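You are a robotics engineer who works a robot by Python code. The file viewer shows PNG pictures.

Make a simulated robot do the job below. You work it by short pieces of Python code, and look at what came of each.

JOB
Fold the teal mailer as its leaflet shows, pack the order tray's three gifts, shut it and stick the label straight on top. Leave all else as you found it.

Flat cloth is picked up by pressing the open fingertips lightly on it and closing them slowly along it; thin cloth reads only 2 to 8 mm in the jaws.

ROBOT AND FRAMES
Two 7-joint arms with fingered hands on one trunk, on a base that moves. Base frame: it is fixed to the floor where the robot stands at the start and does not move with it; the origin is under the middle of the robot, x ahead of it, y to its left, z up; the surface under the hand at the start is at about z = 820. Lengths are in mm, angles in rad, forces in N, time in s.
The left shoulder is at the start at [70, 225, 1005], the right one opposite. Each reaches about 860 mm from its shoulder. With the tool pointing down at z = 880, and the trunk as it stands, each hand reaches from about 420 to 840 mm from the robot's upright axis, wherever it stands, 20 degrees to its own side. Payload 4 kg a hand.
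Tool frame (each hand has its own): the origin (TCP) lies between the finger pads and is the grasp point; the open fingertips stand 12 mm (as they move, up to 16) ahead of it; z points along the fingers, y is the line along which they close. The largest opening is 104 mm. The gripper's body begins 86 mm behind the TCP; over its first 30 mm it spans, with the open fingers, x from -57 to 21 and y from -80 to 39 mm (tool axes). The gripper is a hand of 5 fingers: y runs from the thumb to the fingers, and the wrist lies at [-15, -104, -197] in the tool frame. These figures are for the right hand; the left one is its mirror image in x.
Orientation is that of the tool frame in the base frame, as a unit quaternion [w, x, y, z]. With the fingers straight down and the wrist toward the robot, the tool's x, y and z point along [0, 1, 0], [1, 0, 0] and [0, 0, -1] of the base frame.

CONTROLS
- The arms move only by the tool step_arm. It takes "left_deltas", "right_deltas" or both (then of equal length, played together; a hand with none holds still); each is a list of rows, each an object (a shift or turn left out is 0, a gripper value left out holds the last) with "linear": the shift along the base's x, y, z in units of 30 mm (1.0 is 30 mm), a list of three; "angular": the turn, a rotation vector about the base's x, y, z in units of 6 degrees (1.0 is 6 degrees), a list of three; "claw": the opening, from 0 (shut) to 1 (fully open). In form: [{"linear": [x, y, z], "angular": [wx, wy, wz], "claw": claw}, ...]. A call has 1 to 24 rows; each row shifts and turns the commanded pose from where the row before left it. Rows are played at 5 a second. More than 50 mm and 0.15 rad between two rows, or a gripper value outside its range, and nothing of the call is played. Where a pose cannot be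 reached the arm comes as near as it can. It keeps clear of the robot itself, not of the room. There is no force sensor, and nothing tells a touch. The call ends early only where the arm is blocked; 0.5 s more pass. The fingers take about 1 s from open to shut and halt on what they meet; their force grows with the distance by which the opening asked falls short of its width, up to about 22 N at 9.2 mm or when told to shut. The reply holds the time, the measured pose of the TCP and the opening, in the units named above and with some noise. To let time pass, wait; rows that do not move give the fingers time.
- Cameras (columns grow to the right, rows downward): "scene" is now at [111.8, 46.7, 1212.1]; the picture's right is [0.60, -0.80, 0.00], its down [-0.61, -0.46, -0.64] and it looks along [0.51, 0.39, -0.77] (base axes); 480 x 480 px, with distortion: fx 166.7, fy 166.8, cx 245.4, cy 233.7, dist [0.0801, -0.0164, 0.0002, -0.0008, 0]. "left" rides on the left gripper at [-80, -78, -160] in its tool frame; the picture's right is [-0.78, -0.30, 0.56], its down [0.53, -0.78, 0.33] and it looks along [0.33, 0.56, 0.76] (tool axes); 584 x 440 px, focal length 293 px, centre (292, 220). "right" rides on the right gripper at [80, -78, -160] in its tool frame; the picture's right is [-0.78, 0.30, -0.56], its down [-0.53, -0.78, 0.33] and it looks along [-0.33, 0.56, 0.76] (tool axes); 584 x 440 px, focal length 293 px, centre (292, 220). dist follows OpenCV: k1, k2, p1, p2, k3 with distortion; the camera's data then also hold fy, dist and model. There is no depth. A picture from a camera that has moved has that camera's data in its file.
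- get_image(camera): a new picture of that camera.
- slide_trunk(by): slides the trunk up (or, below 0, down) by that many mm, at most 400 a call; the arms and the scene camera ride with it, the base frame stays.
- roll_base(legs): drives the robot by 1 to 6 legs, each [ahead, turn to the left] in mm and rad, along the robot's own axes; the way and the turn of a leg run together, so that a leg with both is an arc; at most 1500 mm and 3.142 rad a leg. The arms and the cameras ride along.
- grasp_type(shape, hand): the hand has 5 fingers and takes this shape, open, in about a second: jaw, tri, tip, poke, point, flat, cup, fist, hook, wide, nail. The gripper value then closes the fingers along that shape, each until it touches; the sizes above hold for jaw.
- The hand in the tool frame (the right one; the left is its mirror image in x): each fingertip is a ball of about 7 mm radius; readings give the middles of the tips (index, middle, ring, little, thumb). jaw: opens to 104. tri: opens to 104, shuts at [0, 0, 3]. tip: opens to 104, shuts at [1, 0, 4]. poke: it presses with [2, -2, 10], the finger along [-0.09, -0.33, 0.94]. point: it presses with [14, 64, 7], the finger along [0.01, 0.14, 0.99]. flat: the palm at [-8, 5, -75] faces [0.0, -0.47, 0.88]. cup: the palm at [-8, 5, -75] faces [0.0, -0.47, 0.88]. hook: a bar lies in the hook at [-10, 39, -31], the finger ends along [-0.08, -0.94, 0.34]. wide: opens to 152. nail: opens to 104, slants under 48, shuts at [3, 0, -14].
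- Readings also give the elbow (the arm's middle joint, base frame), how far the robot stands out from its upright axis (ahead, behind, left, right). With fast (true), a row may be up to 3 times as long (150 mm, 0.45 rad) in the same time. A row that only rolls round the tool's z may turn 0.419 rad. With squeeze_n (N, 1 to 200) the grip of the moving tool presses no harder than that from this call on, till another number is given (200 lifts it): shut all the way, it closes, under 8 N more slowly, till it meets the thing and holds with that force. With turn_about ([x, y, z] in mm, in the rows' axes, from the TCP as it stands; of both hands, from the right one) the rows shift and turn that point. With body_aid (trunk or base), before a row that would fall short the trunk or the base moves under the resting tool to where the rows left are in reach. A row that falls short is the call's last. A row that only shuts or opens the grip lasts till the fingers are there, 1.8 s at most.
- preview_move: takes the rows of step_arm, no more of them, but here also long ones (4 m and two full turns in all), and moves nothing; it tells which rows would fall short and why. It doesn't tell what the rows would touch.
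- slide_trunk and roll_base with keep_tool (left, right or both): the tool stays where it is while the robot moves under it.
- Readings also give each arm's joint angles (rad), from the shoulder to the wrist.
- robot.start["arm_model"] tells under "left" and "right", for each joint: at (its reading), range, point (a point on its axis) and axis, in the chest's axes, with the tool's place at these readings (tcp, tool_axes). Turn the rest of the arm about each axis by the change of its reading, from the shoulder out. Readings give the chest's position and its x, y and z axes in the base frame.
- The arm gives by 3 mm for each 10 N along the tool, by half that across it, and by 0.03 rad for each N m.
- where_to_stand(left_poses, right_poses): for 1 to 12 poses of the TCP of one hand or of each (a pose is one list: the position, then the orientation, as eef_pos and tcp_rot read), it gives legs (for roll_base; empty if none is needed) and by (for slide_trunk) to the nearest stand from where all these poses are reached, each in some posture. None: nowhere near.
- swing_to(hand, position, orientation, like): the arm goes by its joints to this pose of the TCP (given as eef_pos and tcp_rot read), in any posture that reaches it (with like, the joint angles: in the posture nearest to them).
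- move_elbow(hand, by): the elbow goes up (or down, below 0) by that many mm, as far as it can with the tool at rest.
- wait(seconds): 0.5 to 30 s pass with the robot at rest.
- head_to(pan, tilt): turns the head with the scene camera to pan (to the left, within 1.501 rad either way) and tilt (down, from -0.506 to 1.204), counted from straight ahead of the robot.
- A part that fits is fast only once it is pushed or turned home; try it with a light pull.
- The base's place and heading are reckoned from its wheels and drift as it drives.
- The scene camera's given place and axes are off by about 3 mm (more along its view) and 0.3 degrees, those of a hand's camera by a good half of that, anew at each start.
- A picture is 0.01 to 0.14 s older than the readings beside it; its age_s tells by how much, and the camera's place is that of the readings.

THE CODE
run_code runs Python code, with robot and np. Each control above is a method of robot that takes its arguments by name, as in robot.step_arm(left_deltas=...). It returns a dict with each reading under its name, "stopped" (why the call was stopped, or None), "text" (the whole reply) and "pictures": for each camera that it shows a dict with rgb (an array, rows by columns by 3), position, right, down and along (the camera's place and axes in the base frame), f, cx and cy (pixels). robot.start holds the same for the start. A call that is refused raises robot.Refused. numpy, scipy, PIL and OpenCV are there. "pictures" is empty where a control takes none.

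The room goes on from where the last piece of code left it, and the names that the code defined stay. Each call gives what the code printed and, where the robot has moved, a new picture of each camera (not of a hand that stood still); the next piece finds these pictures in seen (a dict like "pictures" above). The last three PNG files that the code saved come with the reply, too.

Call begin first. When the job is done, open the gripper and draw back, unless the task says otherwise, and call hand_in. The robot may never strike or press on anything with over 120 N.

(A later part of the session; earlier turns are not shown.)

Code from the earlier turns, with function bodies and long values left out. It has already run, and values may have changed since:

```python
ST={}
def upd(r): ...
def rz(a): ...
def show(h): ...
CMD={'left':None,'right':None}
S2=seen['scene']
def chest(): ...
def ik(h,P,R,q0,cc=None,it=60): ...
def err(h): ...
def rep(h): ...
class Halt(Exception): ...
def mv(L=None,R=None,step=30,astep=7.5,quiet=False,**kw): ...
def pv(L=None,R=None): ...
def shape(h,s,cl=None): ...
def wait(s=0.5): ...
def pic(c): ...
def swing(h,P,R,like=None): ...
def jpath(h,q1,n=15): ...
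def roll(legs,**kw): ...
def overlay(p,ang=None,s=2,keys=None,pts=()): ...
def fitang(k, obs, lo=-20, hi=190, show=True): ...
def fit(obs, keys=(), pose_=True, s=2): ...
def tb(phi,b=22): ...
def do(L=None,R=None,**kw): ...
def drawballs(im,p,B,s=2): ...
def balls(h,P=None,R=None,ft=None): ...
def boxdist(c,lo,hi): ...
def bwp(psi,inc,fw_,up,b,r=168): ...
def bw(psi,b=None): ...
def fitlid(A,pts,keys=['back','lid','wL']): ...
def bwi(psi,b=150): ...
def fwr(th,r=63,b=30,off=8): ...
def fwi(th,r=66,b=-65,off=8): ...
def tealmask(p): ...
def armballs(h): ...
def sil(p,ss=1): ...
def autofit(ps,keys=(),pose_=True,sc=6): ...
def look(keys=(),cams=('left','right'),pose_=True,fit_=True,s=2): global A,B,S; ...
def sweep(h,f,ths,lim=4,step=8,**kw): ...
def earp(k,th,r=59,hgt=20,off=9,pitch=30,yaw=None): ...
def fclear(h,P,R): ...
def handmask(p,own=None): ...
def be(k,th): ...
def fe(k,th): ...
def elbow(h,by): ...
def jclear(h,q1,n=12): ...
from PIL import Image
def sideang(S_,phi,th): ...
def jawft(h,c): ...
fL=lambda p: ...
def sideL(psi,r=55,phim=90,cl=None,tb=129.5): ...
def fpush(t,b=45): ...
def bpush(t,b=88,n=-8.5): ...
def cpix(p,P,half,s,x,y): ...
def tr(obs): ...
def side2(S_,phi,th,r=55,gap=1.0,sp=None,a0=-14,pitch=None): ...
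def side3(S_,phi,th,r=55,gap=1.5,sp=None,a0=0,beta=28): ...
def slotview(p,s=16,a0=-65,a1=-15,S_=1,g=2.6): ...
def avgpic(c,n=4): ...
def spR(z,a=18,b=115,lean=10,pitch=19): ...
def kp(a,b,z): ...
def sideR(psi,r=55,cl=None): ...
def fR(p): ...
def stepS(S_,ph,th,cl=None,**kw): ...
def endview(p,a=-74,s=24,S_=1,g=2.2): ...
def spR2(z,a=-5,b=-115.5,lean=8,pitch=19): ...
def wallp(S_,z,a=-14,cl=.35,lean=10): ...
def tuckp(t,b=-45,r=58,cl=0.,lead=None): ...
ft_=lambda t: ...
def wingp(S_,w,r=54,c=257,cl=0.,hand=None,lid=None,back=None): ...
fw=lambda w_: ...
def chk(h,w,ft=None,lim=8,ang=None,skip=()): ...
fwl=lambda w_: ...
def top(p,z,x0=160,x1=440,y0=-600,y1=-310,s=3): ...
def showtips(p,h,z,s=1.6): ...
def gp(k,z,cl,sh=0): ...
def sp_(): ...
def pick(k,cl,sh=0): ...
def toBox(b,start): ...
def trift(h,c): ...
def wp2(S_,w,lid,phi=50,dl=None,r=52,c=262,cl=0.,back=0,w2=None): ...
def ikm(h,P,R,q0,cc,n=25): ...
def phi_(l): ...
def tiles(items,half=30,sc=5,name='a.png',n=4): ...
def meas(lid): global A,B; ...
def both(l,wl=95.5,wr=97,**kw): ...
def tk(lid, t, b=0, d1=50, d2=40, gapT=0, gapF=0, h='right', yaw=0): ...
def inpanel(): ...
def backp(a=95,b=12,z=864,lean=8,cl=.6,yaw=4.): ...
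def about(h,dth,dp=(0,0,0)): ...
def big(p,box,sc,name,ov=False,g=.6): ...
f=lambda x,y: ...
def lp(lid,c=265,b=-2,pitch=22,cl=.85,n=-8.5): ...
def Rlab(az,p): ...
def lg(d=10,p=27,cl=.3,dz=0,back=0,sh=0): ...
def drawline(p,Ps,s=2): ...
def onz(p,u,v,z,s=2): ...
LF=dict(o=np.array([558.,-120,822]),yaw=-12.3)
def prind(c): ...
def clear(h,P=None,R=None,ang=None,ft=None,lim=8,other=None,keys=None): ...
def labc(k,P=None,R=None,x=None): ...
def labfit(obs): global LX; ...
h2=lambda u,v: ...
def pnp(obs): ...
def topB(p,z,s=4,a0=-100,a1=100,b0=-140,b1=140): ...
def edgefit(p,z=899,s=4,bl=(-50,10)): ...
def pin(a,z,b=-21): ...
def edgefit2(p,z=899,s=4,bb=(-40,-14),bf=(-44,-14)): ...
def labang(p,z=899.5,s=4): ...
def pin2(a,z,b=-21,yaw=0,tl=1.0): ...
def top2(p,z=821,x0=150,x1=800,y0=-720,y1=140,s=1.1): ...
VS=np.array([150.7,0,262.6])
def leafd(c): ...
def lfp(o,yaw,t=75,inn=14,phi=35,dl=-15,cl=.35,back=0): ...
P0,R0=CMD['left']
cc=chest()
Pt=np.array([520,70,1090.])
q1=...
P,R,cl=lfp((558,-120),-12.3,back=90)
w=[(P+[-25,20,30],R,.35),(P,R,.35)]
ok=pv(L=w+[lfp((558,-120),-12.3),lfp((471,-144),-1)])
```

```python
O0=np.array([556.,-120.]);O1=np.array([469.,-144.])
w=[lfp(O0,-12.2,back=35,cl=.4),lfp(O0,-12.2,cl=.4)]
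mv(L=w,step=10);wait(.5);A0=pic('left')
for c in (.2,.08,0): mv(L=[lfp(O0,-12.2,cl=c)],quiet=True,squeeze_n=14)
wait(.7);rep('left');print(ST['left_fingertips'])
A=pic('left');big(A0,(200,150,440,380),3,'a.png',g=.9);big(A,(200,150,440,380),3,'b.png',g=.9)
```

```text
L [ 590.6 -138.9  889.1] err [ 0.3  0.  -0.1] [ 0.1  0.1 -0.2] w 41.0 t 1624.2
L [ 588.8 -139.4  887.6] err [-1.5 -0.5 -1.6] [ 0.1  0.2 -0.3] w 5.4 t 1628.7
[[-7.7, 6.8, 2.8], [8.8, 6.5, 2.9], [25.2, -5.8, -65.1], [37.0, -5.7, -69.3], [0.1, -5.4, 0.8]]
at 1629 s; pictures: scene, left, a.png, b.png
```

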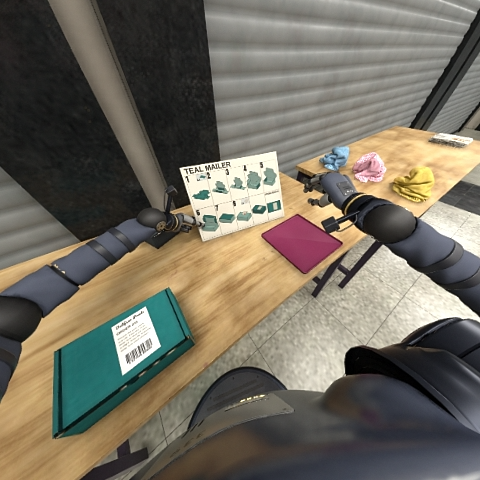

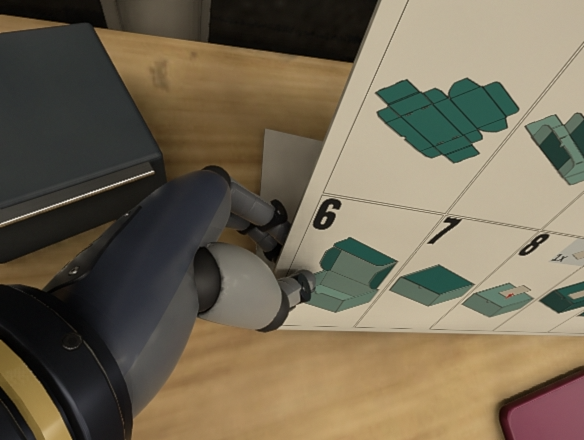

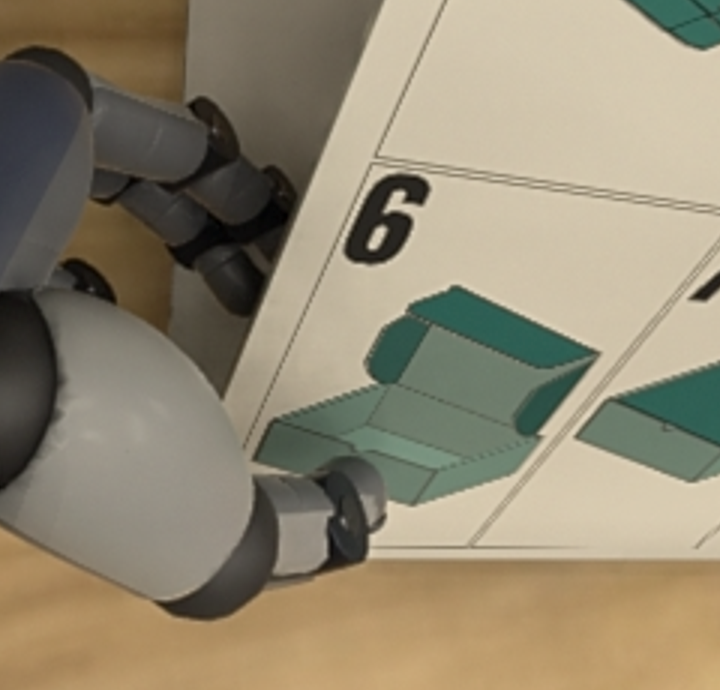

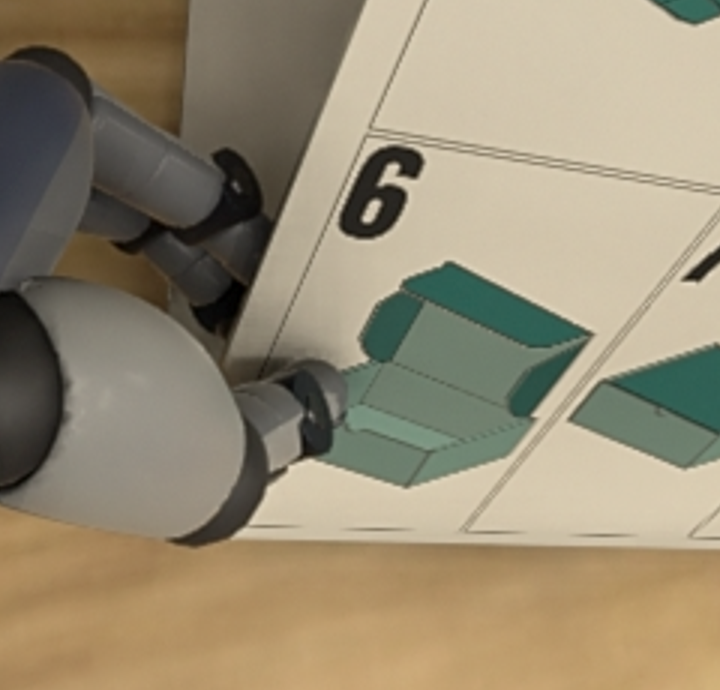

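```python
def lmove(s0,s1,n):
    for s_ in np.linspace(s0,s1,n+1)[1:]:
        mv(L=[lfp(O0+(O1-O0)*s_,-12.2+11.2*s_,cl=0)],step=4,quiet=True);e=err('left')[0];print(round(s_,2),e.round(1))
        if np.linalg.norm(e)>6: raise Halt()
lmove(0,.5,4);wait(.5)
A=pic('left');B=pic('right')
def lfdraw(o,yaw):
    Q=rz(yaw);o=np.array([o[0],o[1],822.]);LL=[o+Q@VS,o+Q@VS/2,o,o+Q@np.array([0,-419.,0])];drawline(A,LL).save('a.png');drawline(B,LL[2:]+[LL[3]+Q@VS]).save('b.png')
lfdraw((O0+O1)/2+[2,0],-6.6)
```

```text
0.12 [-0.9  1.7  0. ]
0.25 [-0.8  0.4  0.7]
0.38 [ 0.9 -0.5  0. ]
0.5 [-1.1  0.6 -0.5]
at 1633 s; pictures: scene, left, a.png, b.png
```

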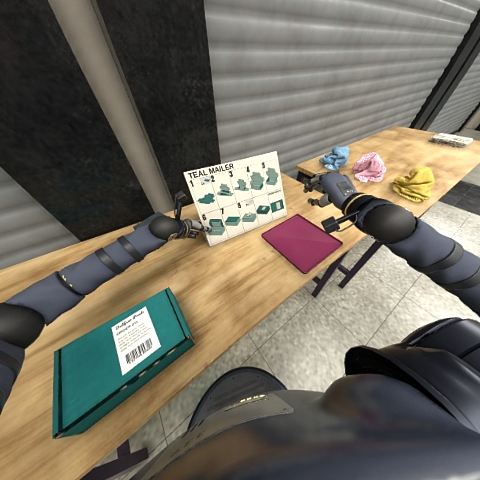

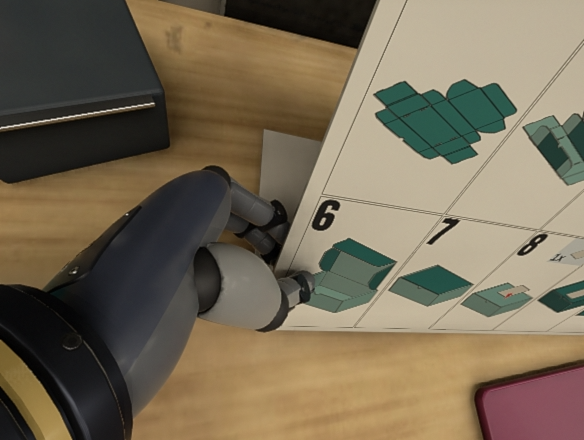

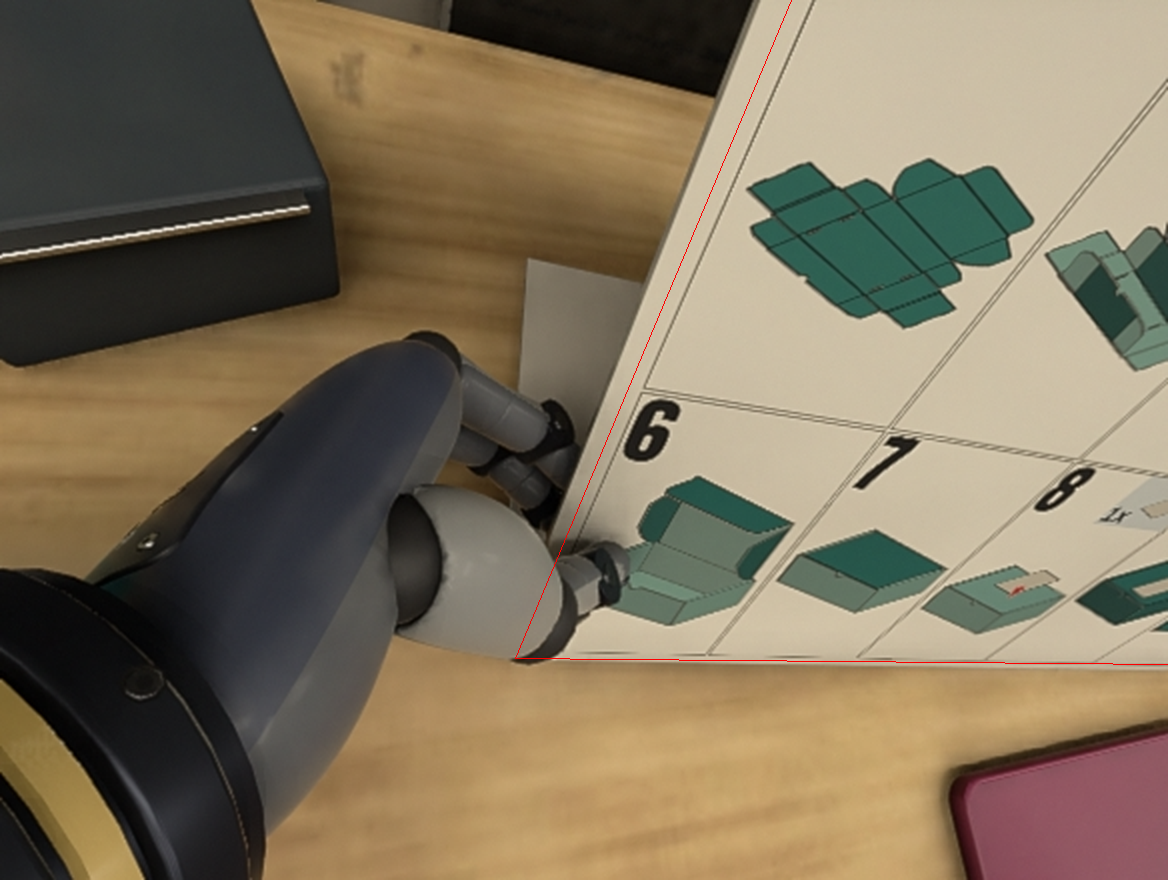

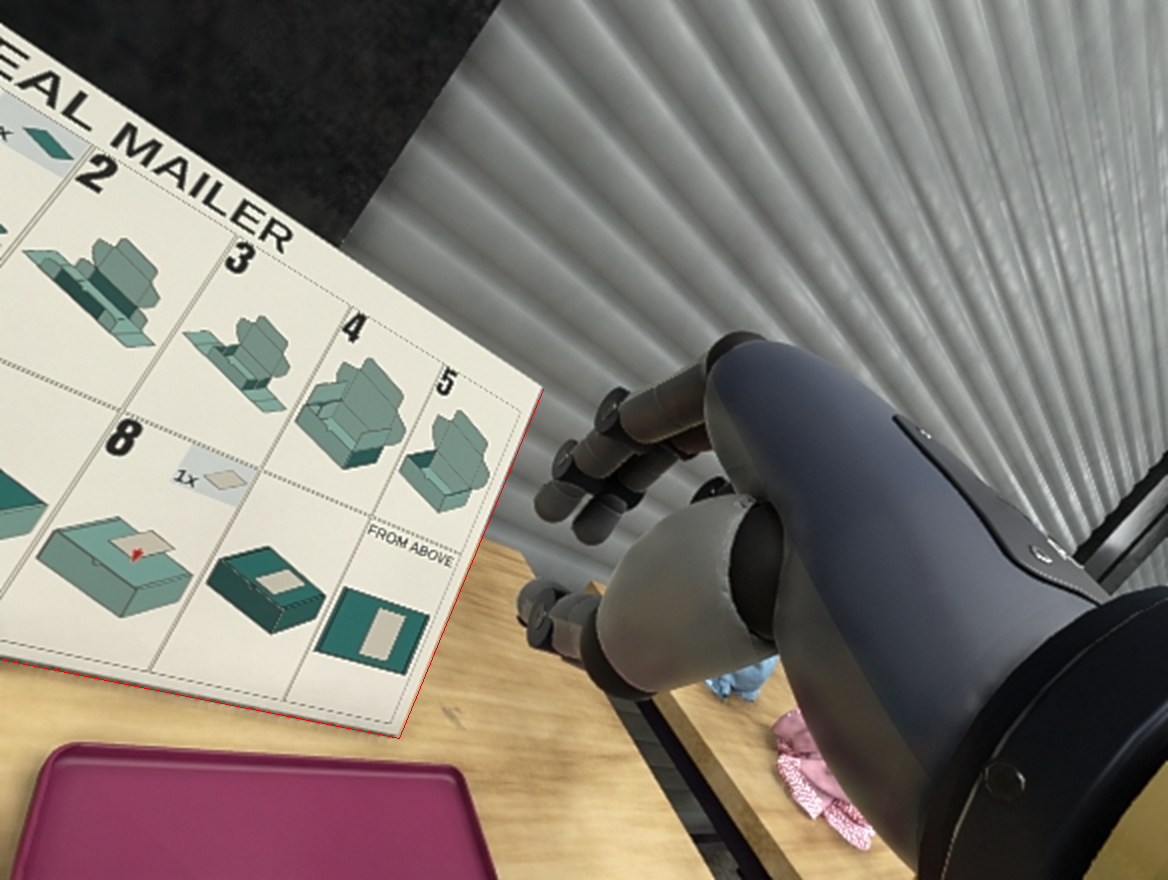

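```python
lmove(.5,1,4);wait(.5)
A=pic('left');B=avgpic('right',2);S=avgpic('scene',3)
top2(S).save('a.png');top2(B).save('b.png')
```

```text
0.62 [0.4 1.  1.1]
0.75 [-0.  -0.4 -1. ]
0.88 [0.2 0.9 0.1]
1.0 [ 0.1  1.4 -0.9]
at 1637 s; pictures: scene, left, a.png, b.png
```

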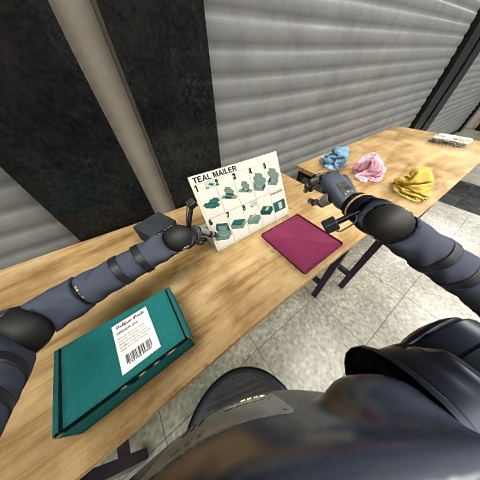

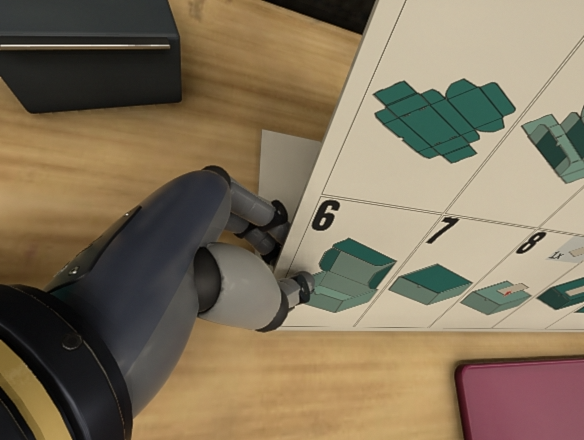

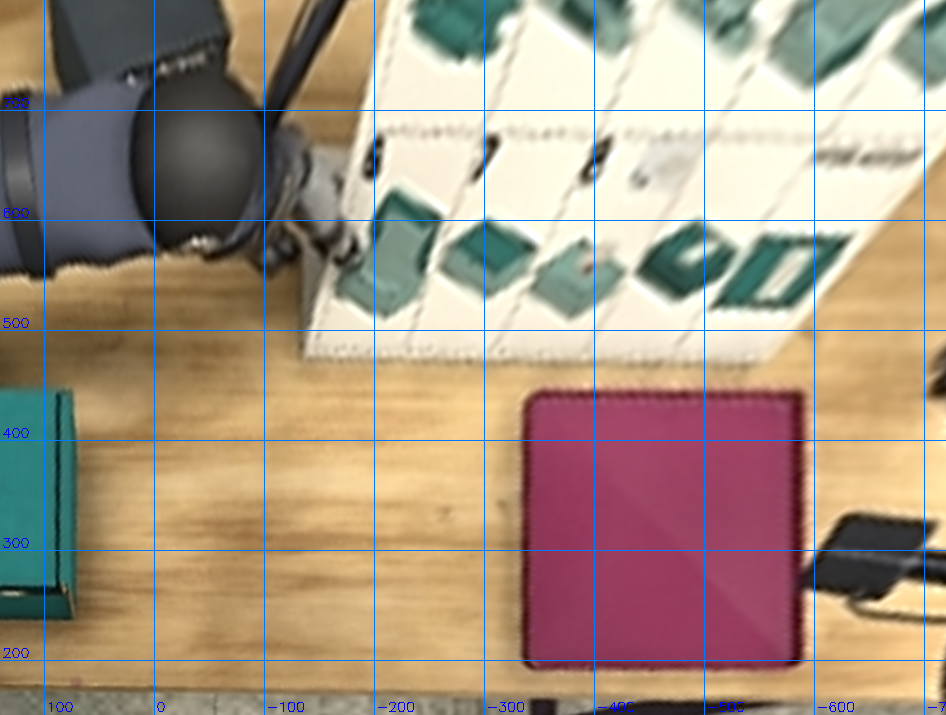

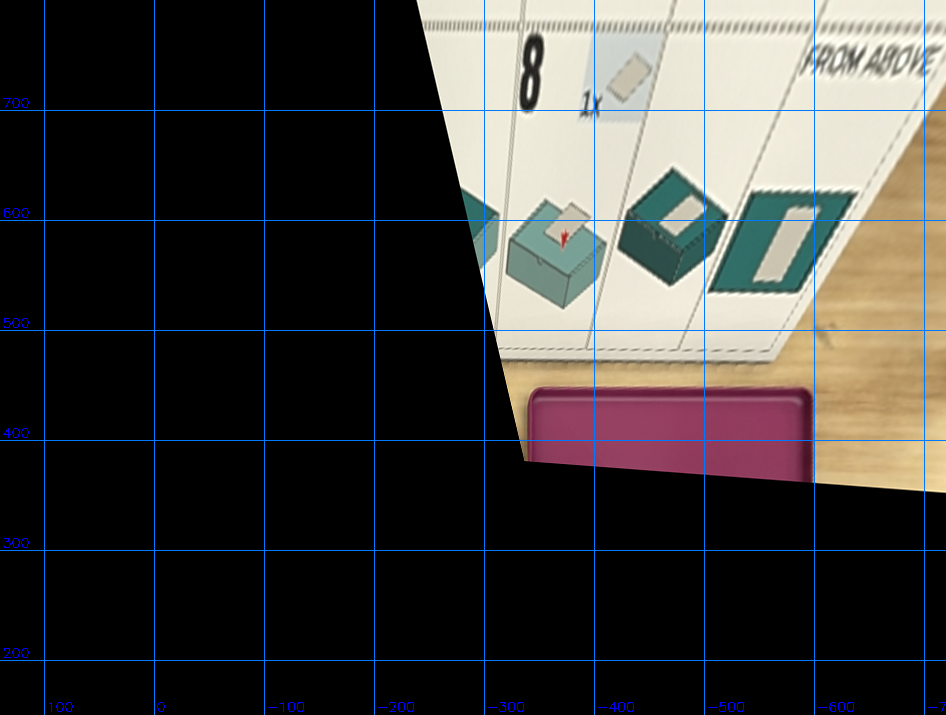

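```python
O2=O1+[-6,-4]
mv(L=[lfp(O2,-1,cl=0)],step=3,quiet=True);wait(.5)
for c in (.1,.4): mv(L=[lfp(O2,-1,cl=c)],quiet=True,squeeze_n=200)
wait(.5)
LF.update(o=np.array([O2[0]+3,O2[1],822.]),yaw=-1)
P,R,_=lfp(O2,-1,back=80)
w=[lfp(O2,-1,back=35,cl=.4),(P,R,.4),(P+[-20,90,70],R,.4)]
chk('left',w,trift('left',.4),lim=8)
do(L=w,step=12);wait(.5)
A=pic('left');B=avgpic('right',2);S=avgpic('scene',3)
top2(S).save('a.png');top2(B).save('b.png')
```

```text
left clear [((12, 'tip0', 'LEAFLET'), [502.0, -141.0, 903.0]), ((14, 'tip0', 'LEAFLET'), [501.0, -151.0, 896.0]), ((14, 'tip0', 'LEAFLET'), [503.0, -132.0, 911.0])]
PV ['every row is in reach']
L [ 485.4   -6.3 1007.7] err [-0.1  0.4 -0.2] [-0.1 -0.2 -0.1] w 40.5 t 1645.0
at 1646 s; pictures: scene, left, a.png, b.png
```

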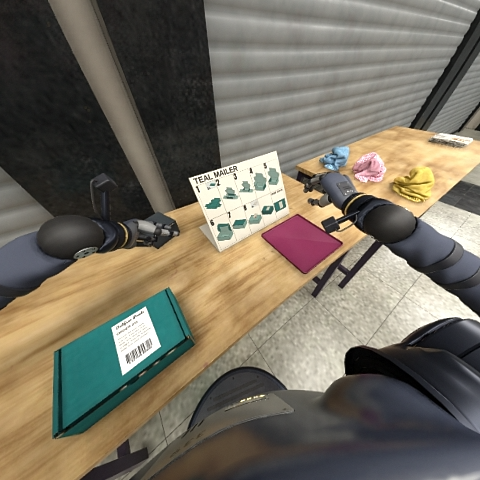

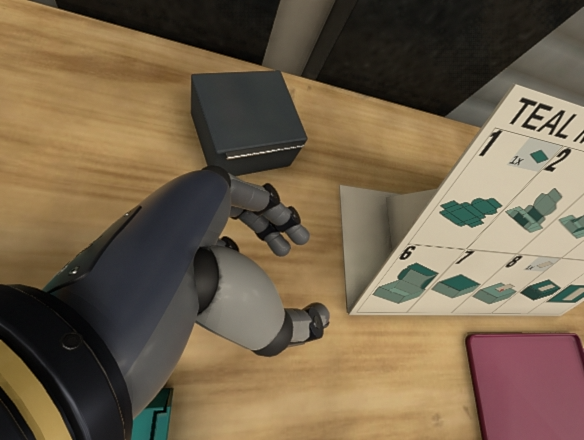

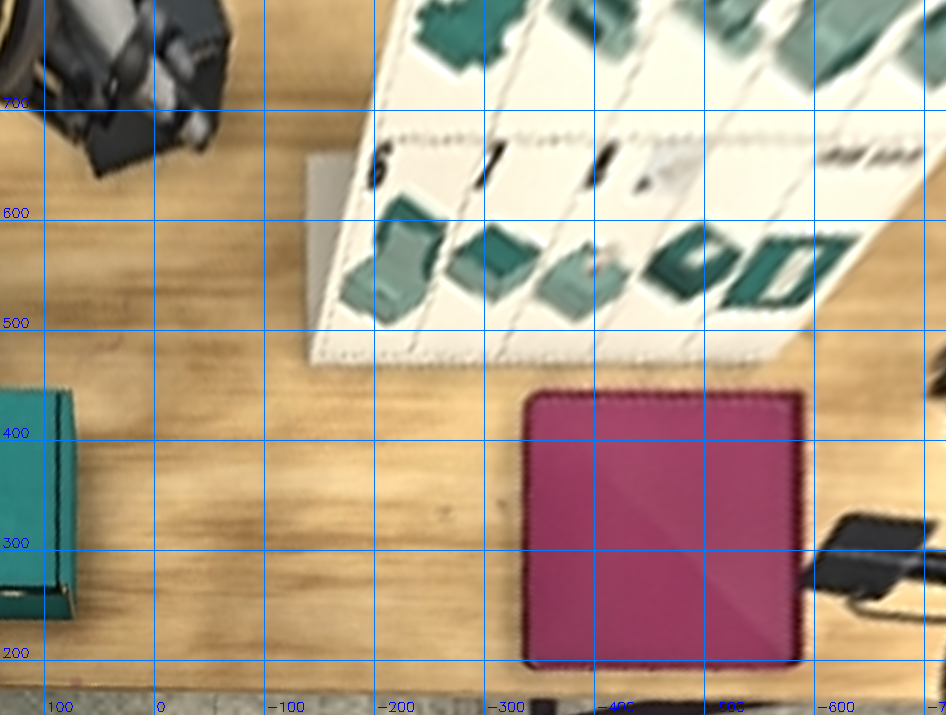

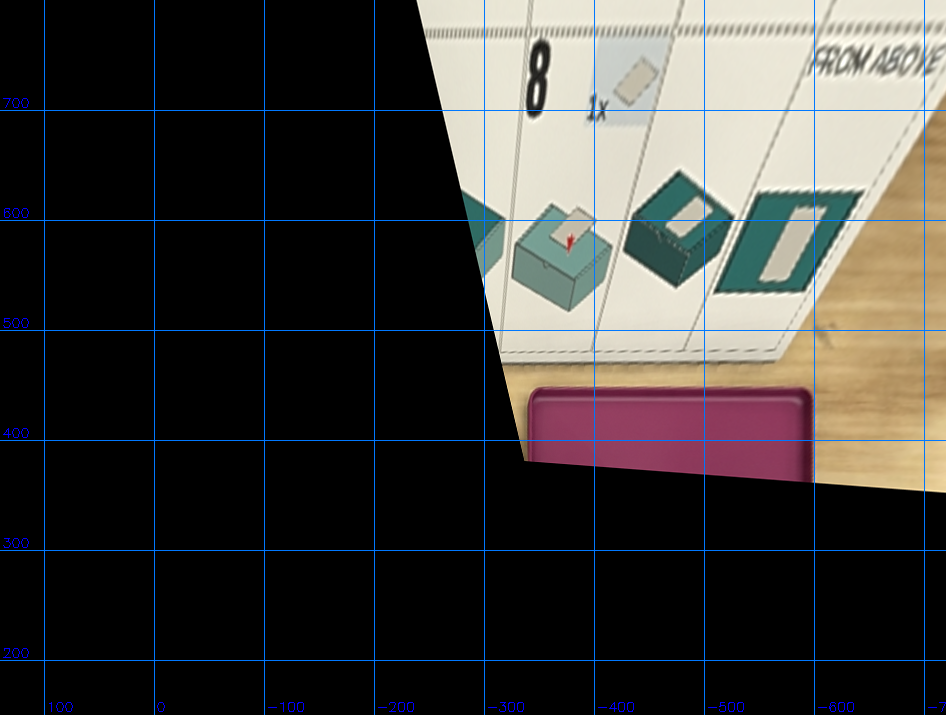

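```python
P,R=CMD['left']
do(L=[(np.array([480,90,1090.]),R,.8)],step=25,quiet=True)
roll([[-200,0.0],[0,0.345]]);show('left');show('right')
upd(robot.head_to(pan=0.8,tilt=0.7));SL=avgpic('scene',4)
upd(robot.head_to(pan=-0.8,tilt=0.7));SR=avgpic('scene',4)
S0=robot.start['pictures']['scene']
Image.fromarray(np.hstack([np.array(top2(p,835,150,950,550,1350,.75)) for p in (S0,SL)])).save('a.png')
Image.fromarray(np.hstack([np.array(top2(p,835,150,950,-1600,-800,.75)) for p in (S2,SR)])).save('b.png')
Image.fromarray(np.hstack([S0['rgb'],SL['rgb']])).save('c.png')
```

```text
PV ['every row is in reach']
base [-233.5, 166.1, -0.003]
left P [ 269.3  335.9 1090. ] y [ 0.8   0.49 -0.35] z [ 0.2  -0.77 -0.61] w 84.7 q [ 1.31  1.17 -0.96  2.25 -1.87  1.26 -1.08] el [-17.1, 687.4, 1125.4]
right P [ 263.6 -185.6 1079.9] y [ 0.69 -0.01  0.72] z [ 0.72 -0.01 -0.69] w 17.6 q [-0.32  1.15  0.48  2.46  0.39 -0.85  0.91] el [-186.8, -363.4, 1027.1]
at 1654 s; pictures: scene, right, left, a.png, b.png, c.png
```

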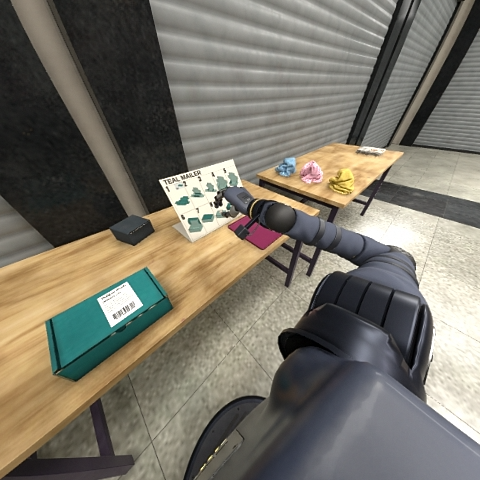

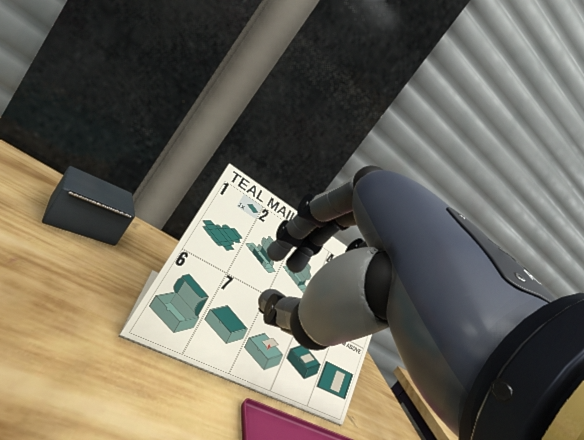

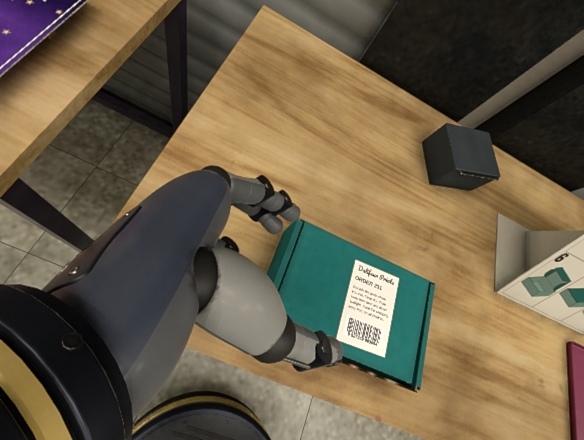

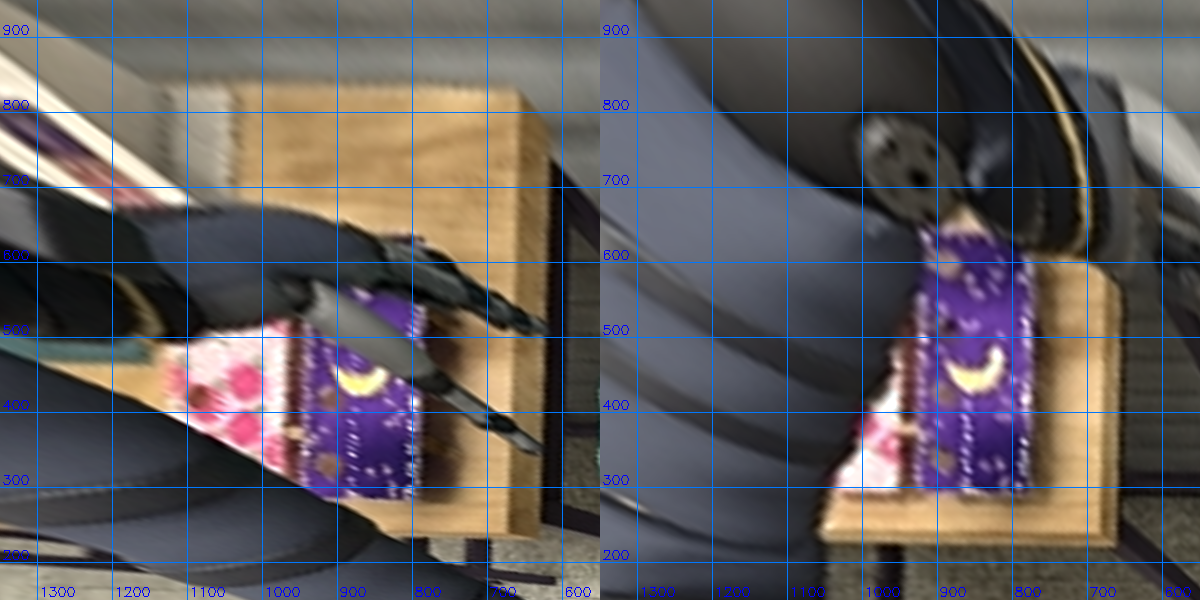

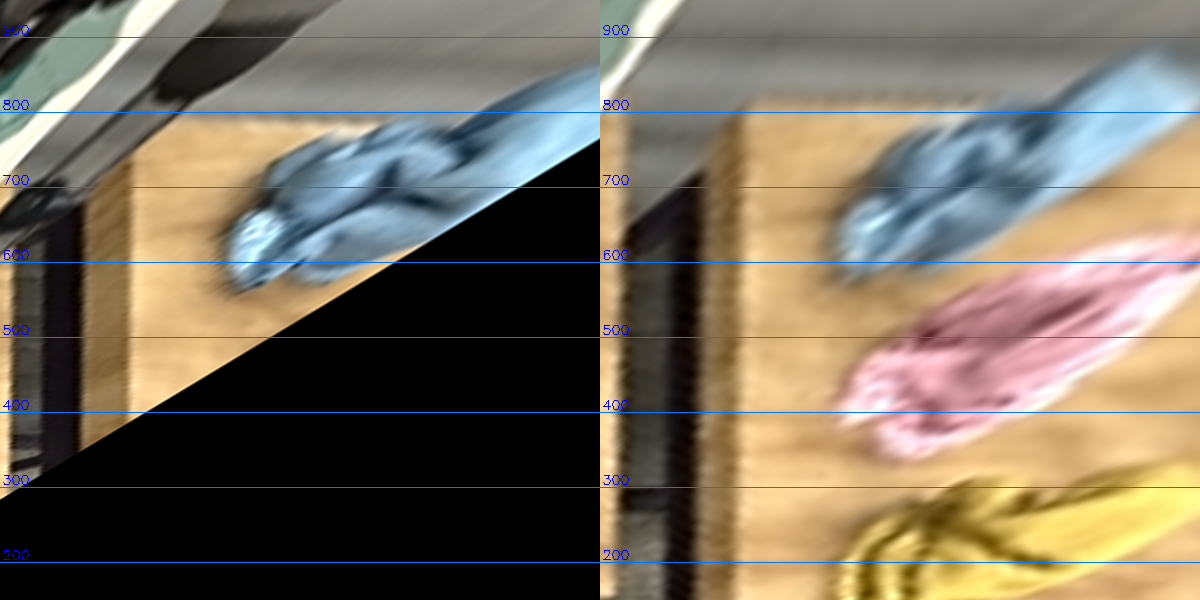

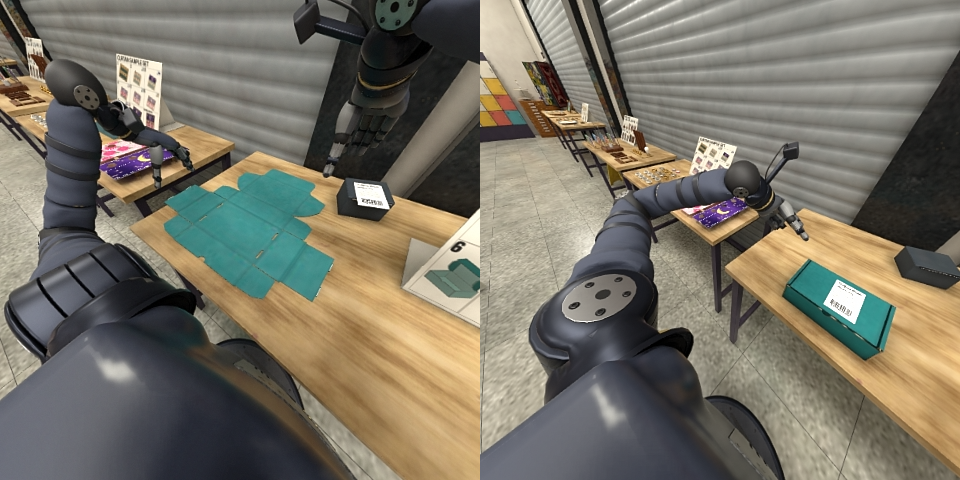

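```python
upd(robot.head_to(pan=0.0,tilt=0.7))
roll([[-130,0.0]])
shape('left','jaw',1.0);shape('right','jaw',1.0);wait(10)
A=avgpic('left',4);S=avgpic('scene',4)
big(A,(250,100,520,360),4,'a.png',g=.75);big(S,(180,200,320,300),7,'b.png',g=.75);rep('left');rep('right')
```

```text
base [-360.5, 166.7, -0.002]
L [ 138.6  335.6 1091.4] err [-2.5 -0.9  0.5] [0. 0. 0.] w 96.4 t 1671.6
R [ 136.1 -185.3 1080.5] err [0.7 0.9 1. ] [0. 0. 0.] w 96.5 t 1671.6
at 1674 s; pictures: scene, right, left, a.png, b.png
```

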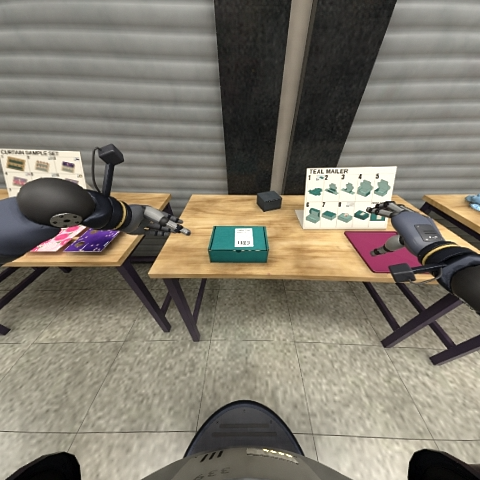

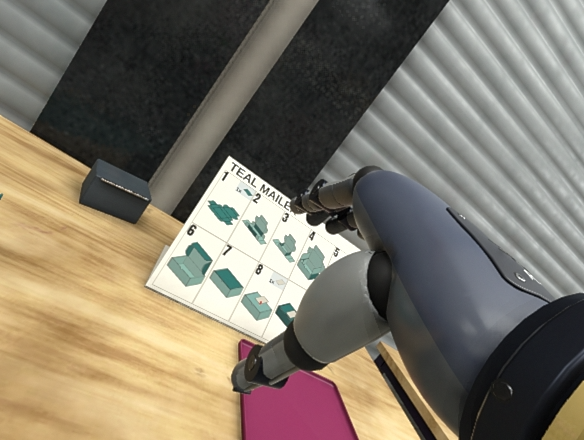

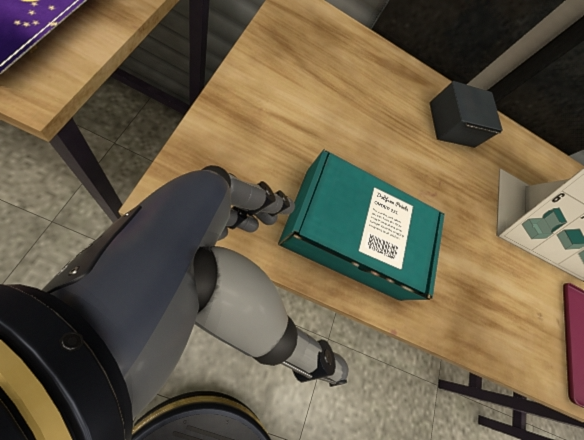

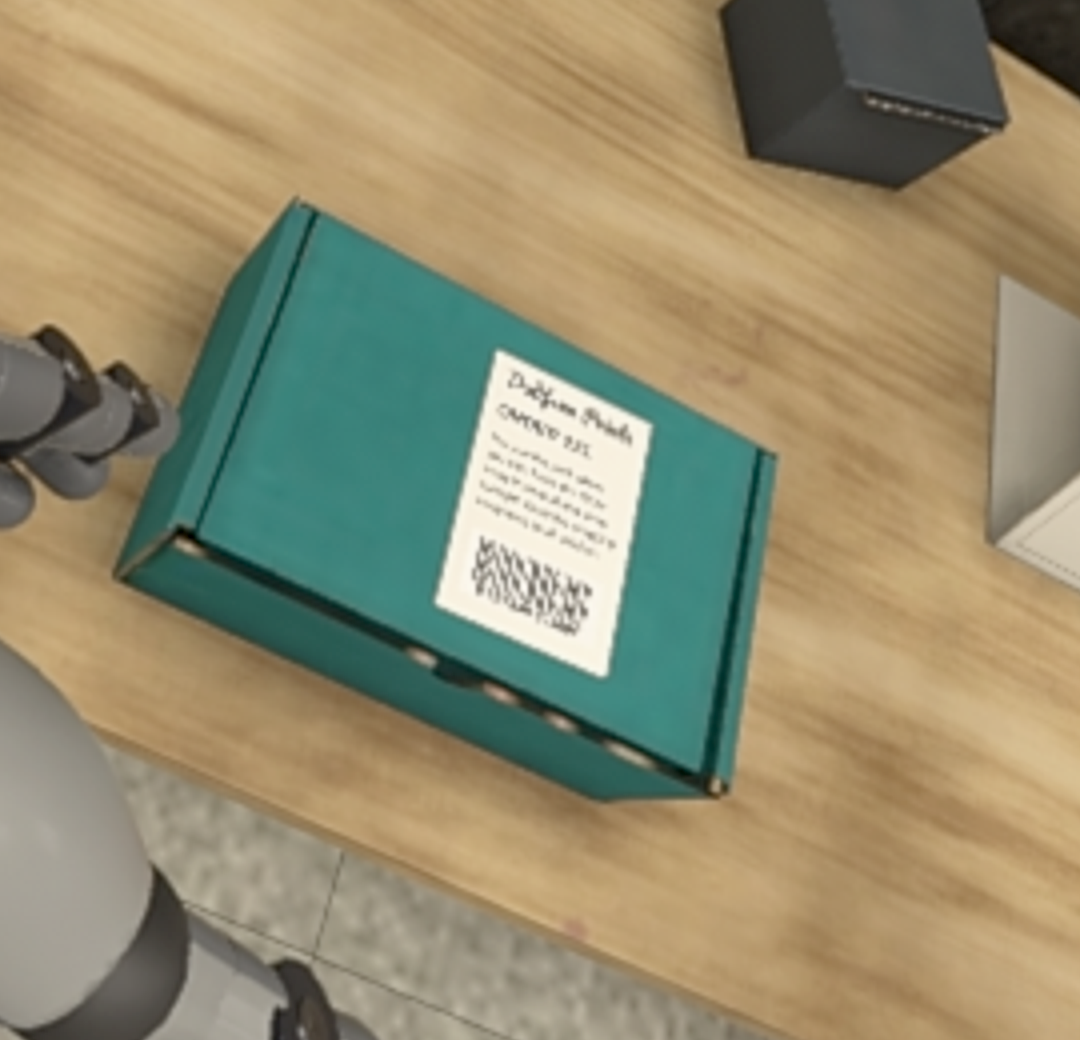

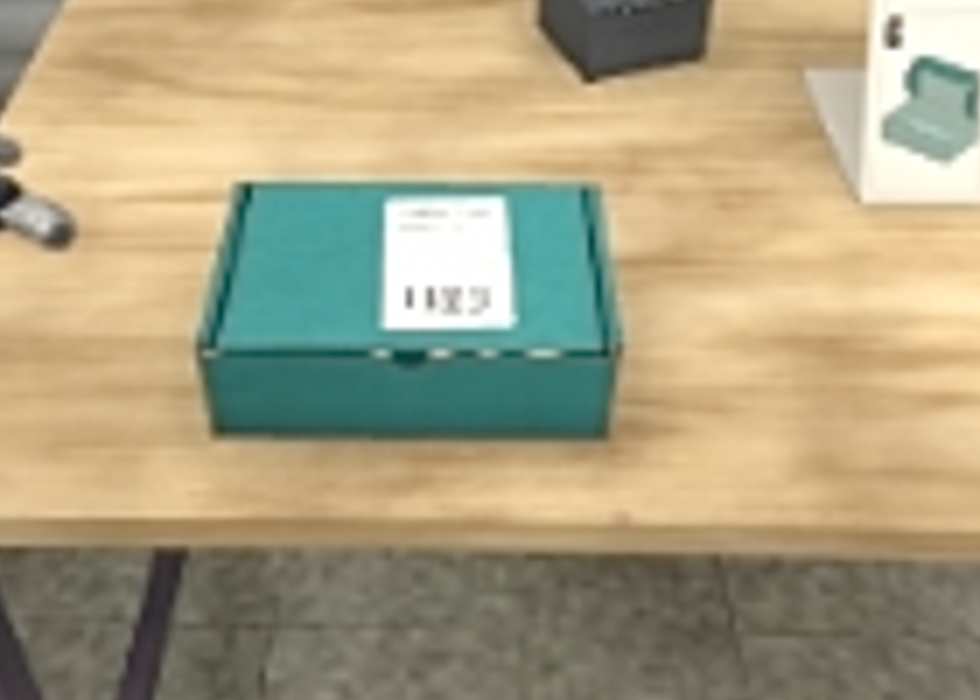

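Request:
hand_in()

```text
Handed in.
```

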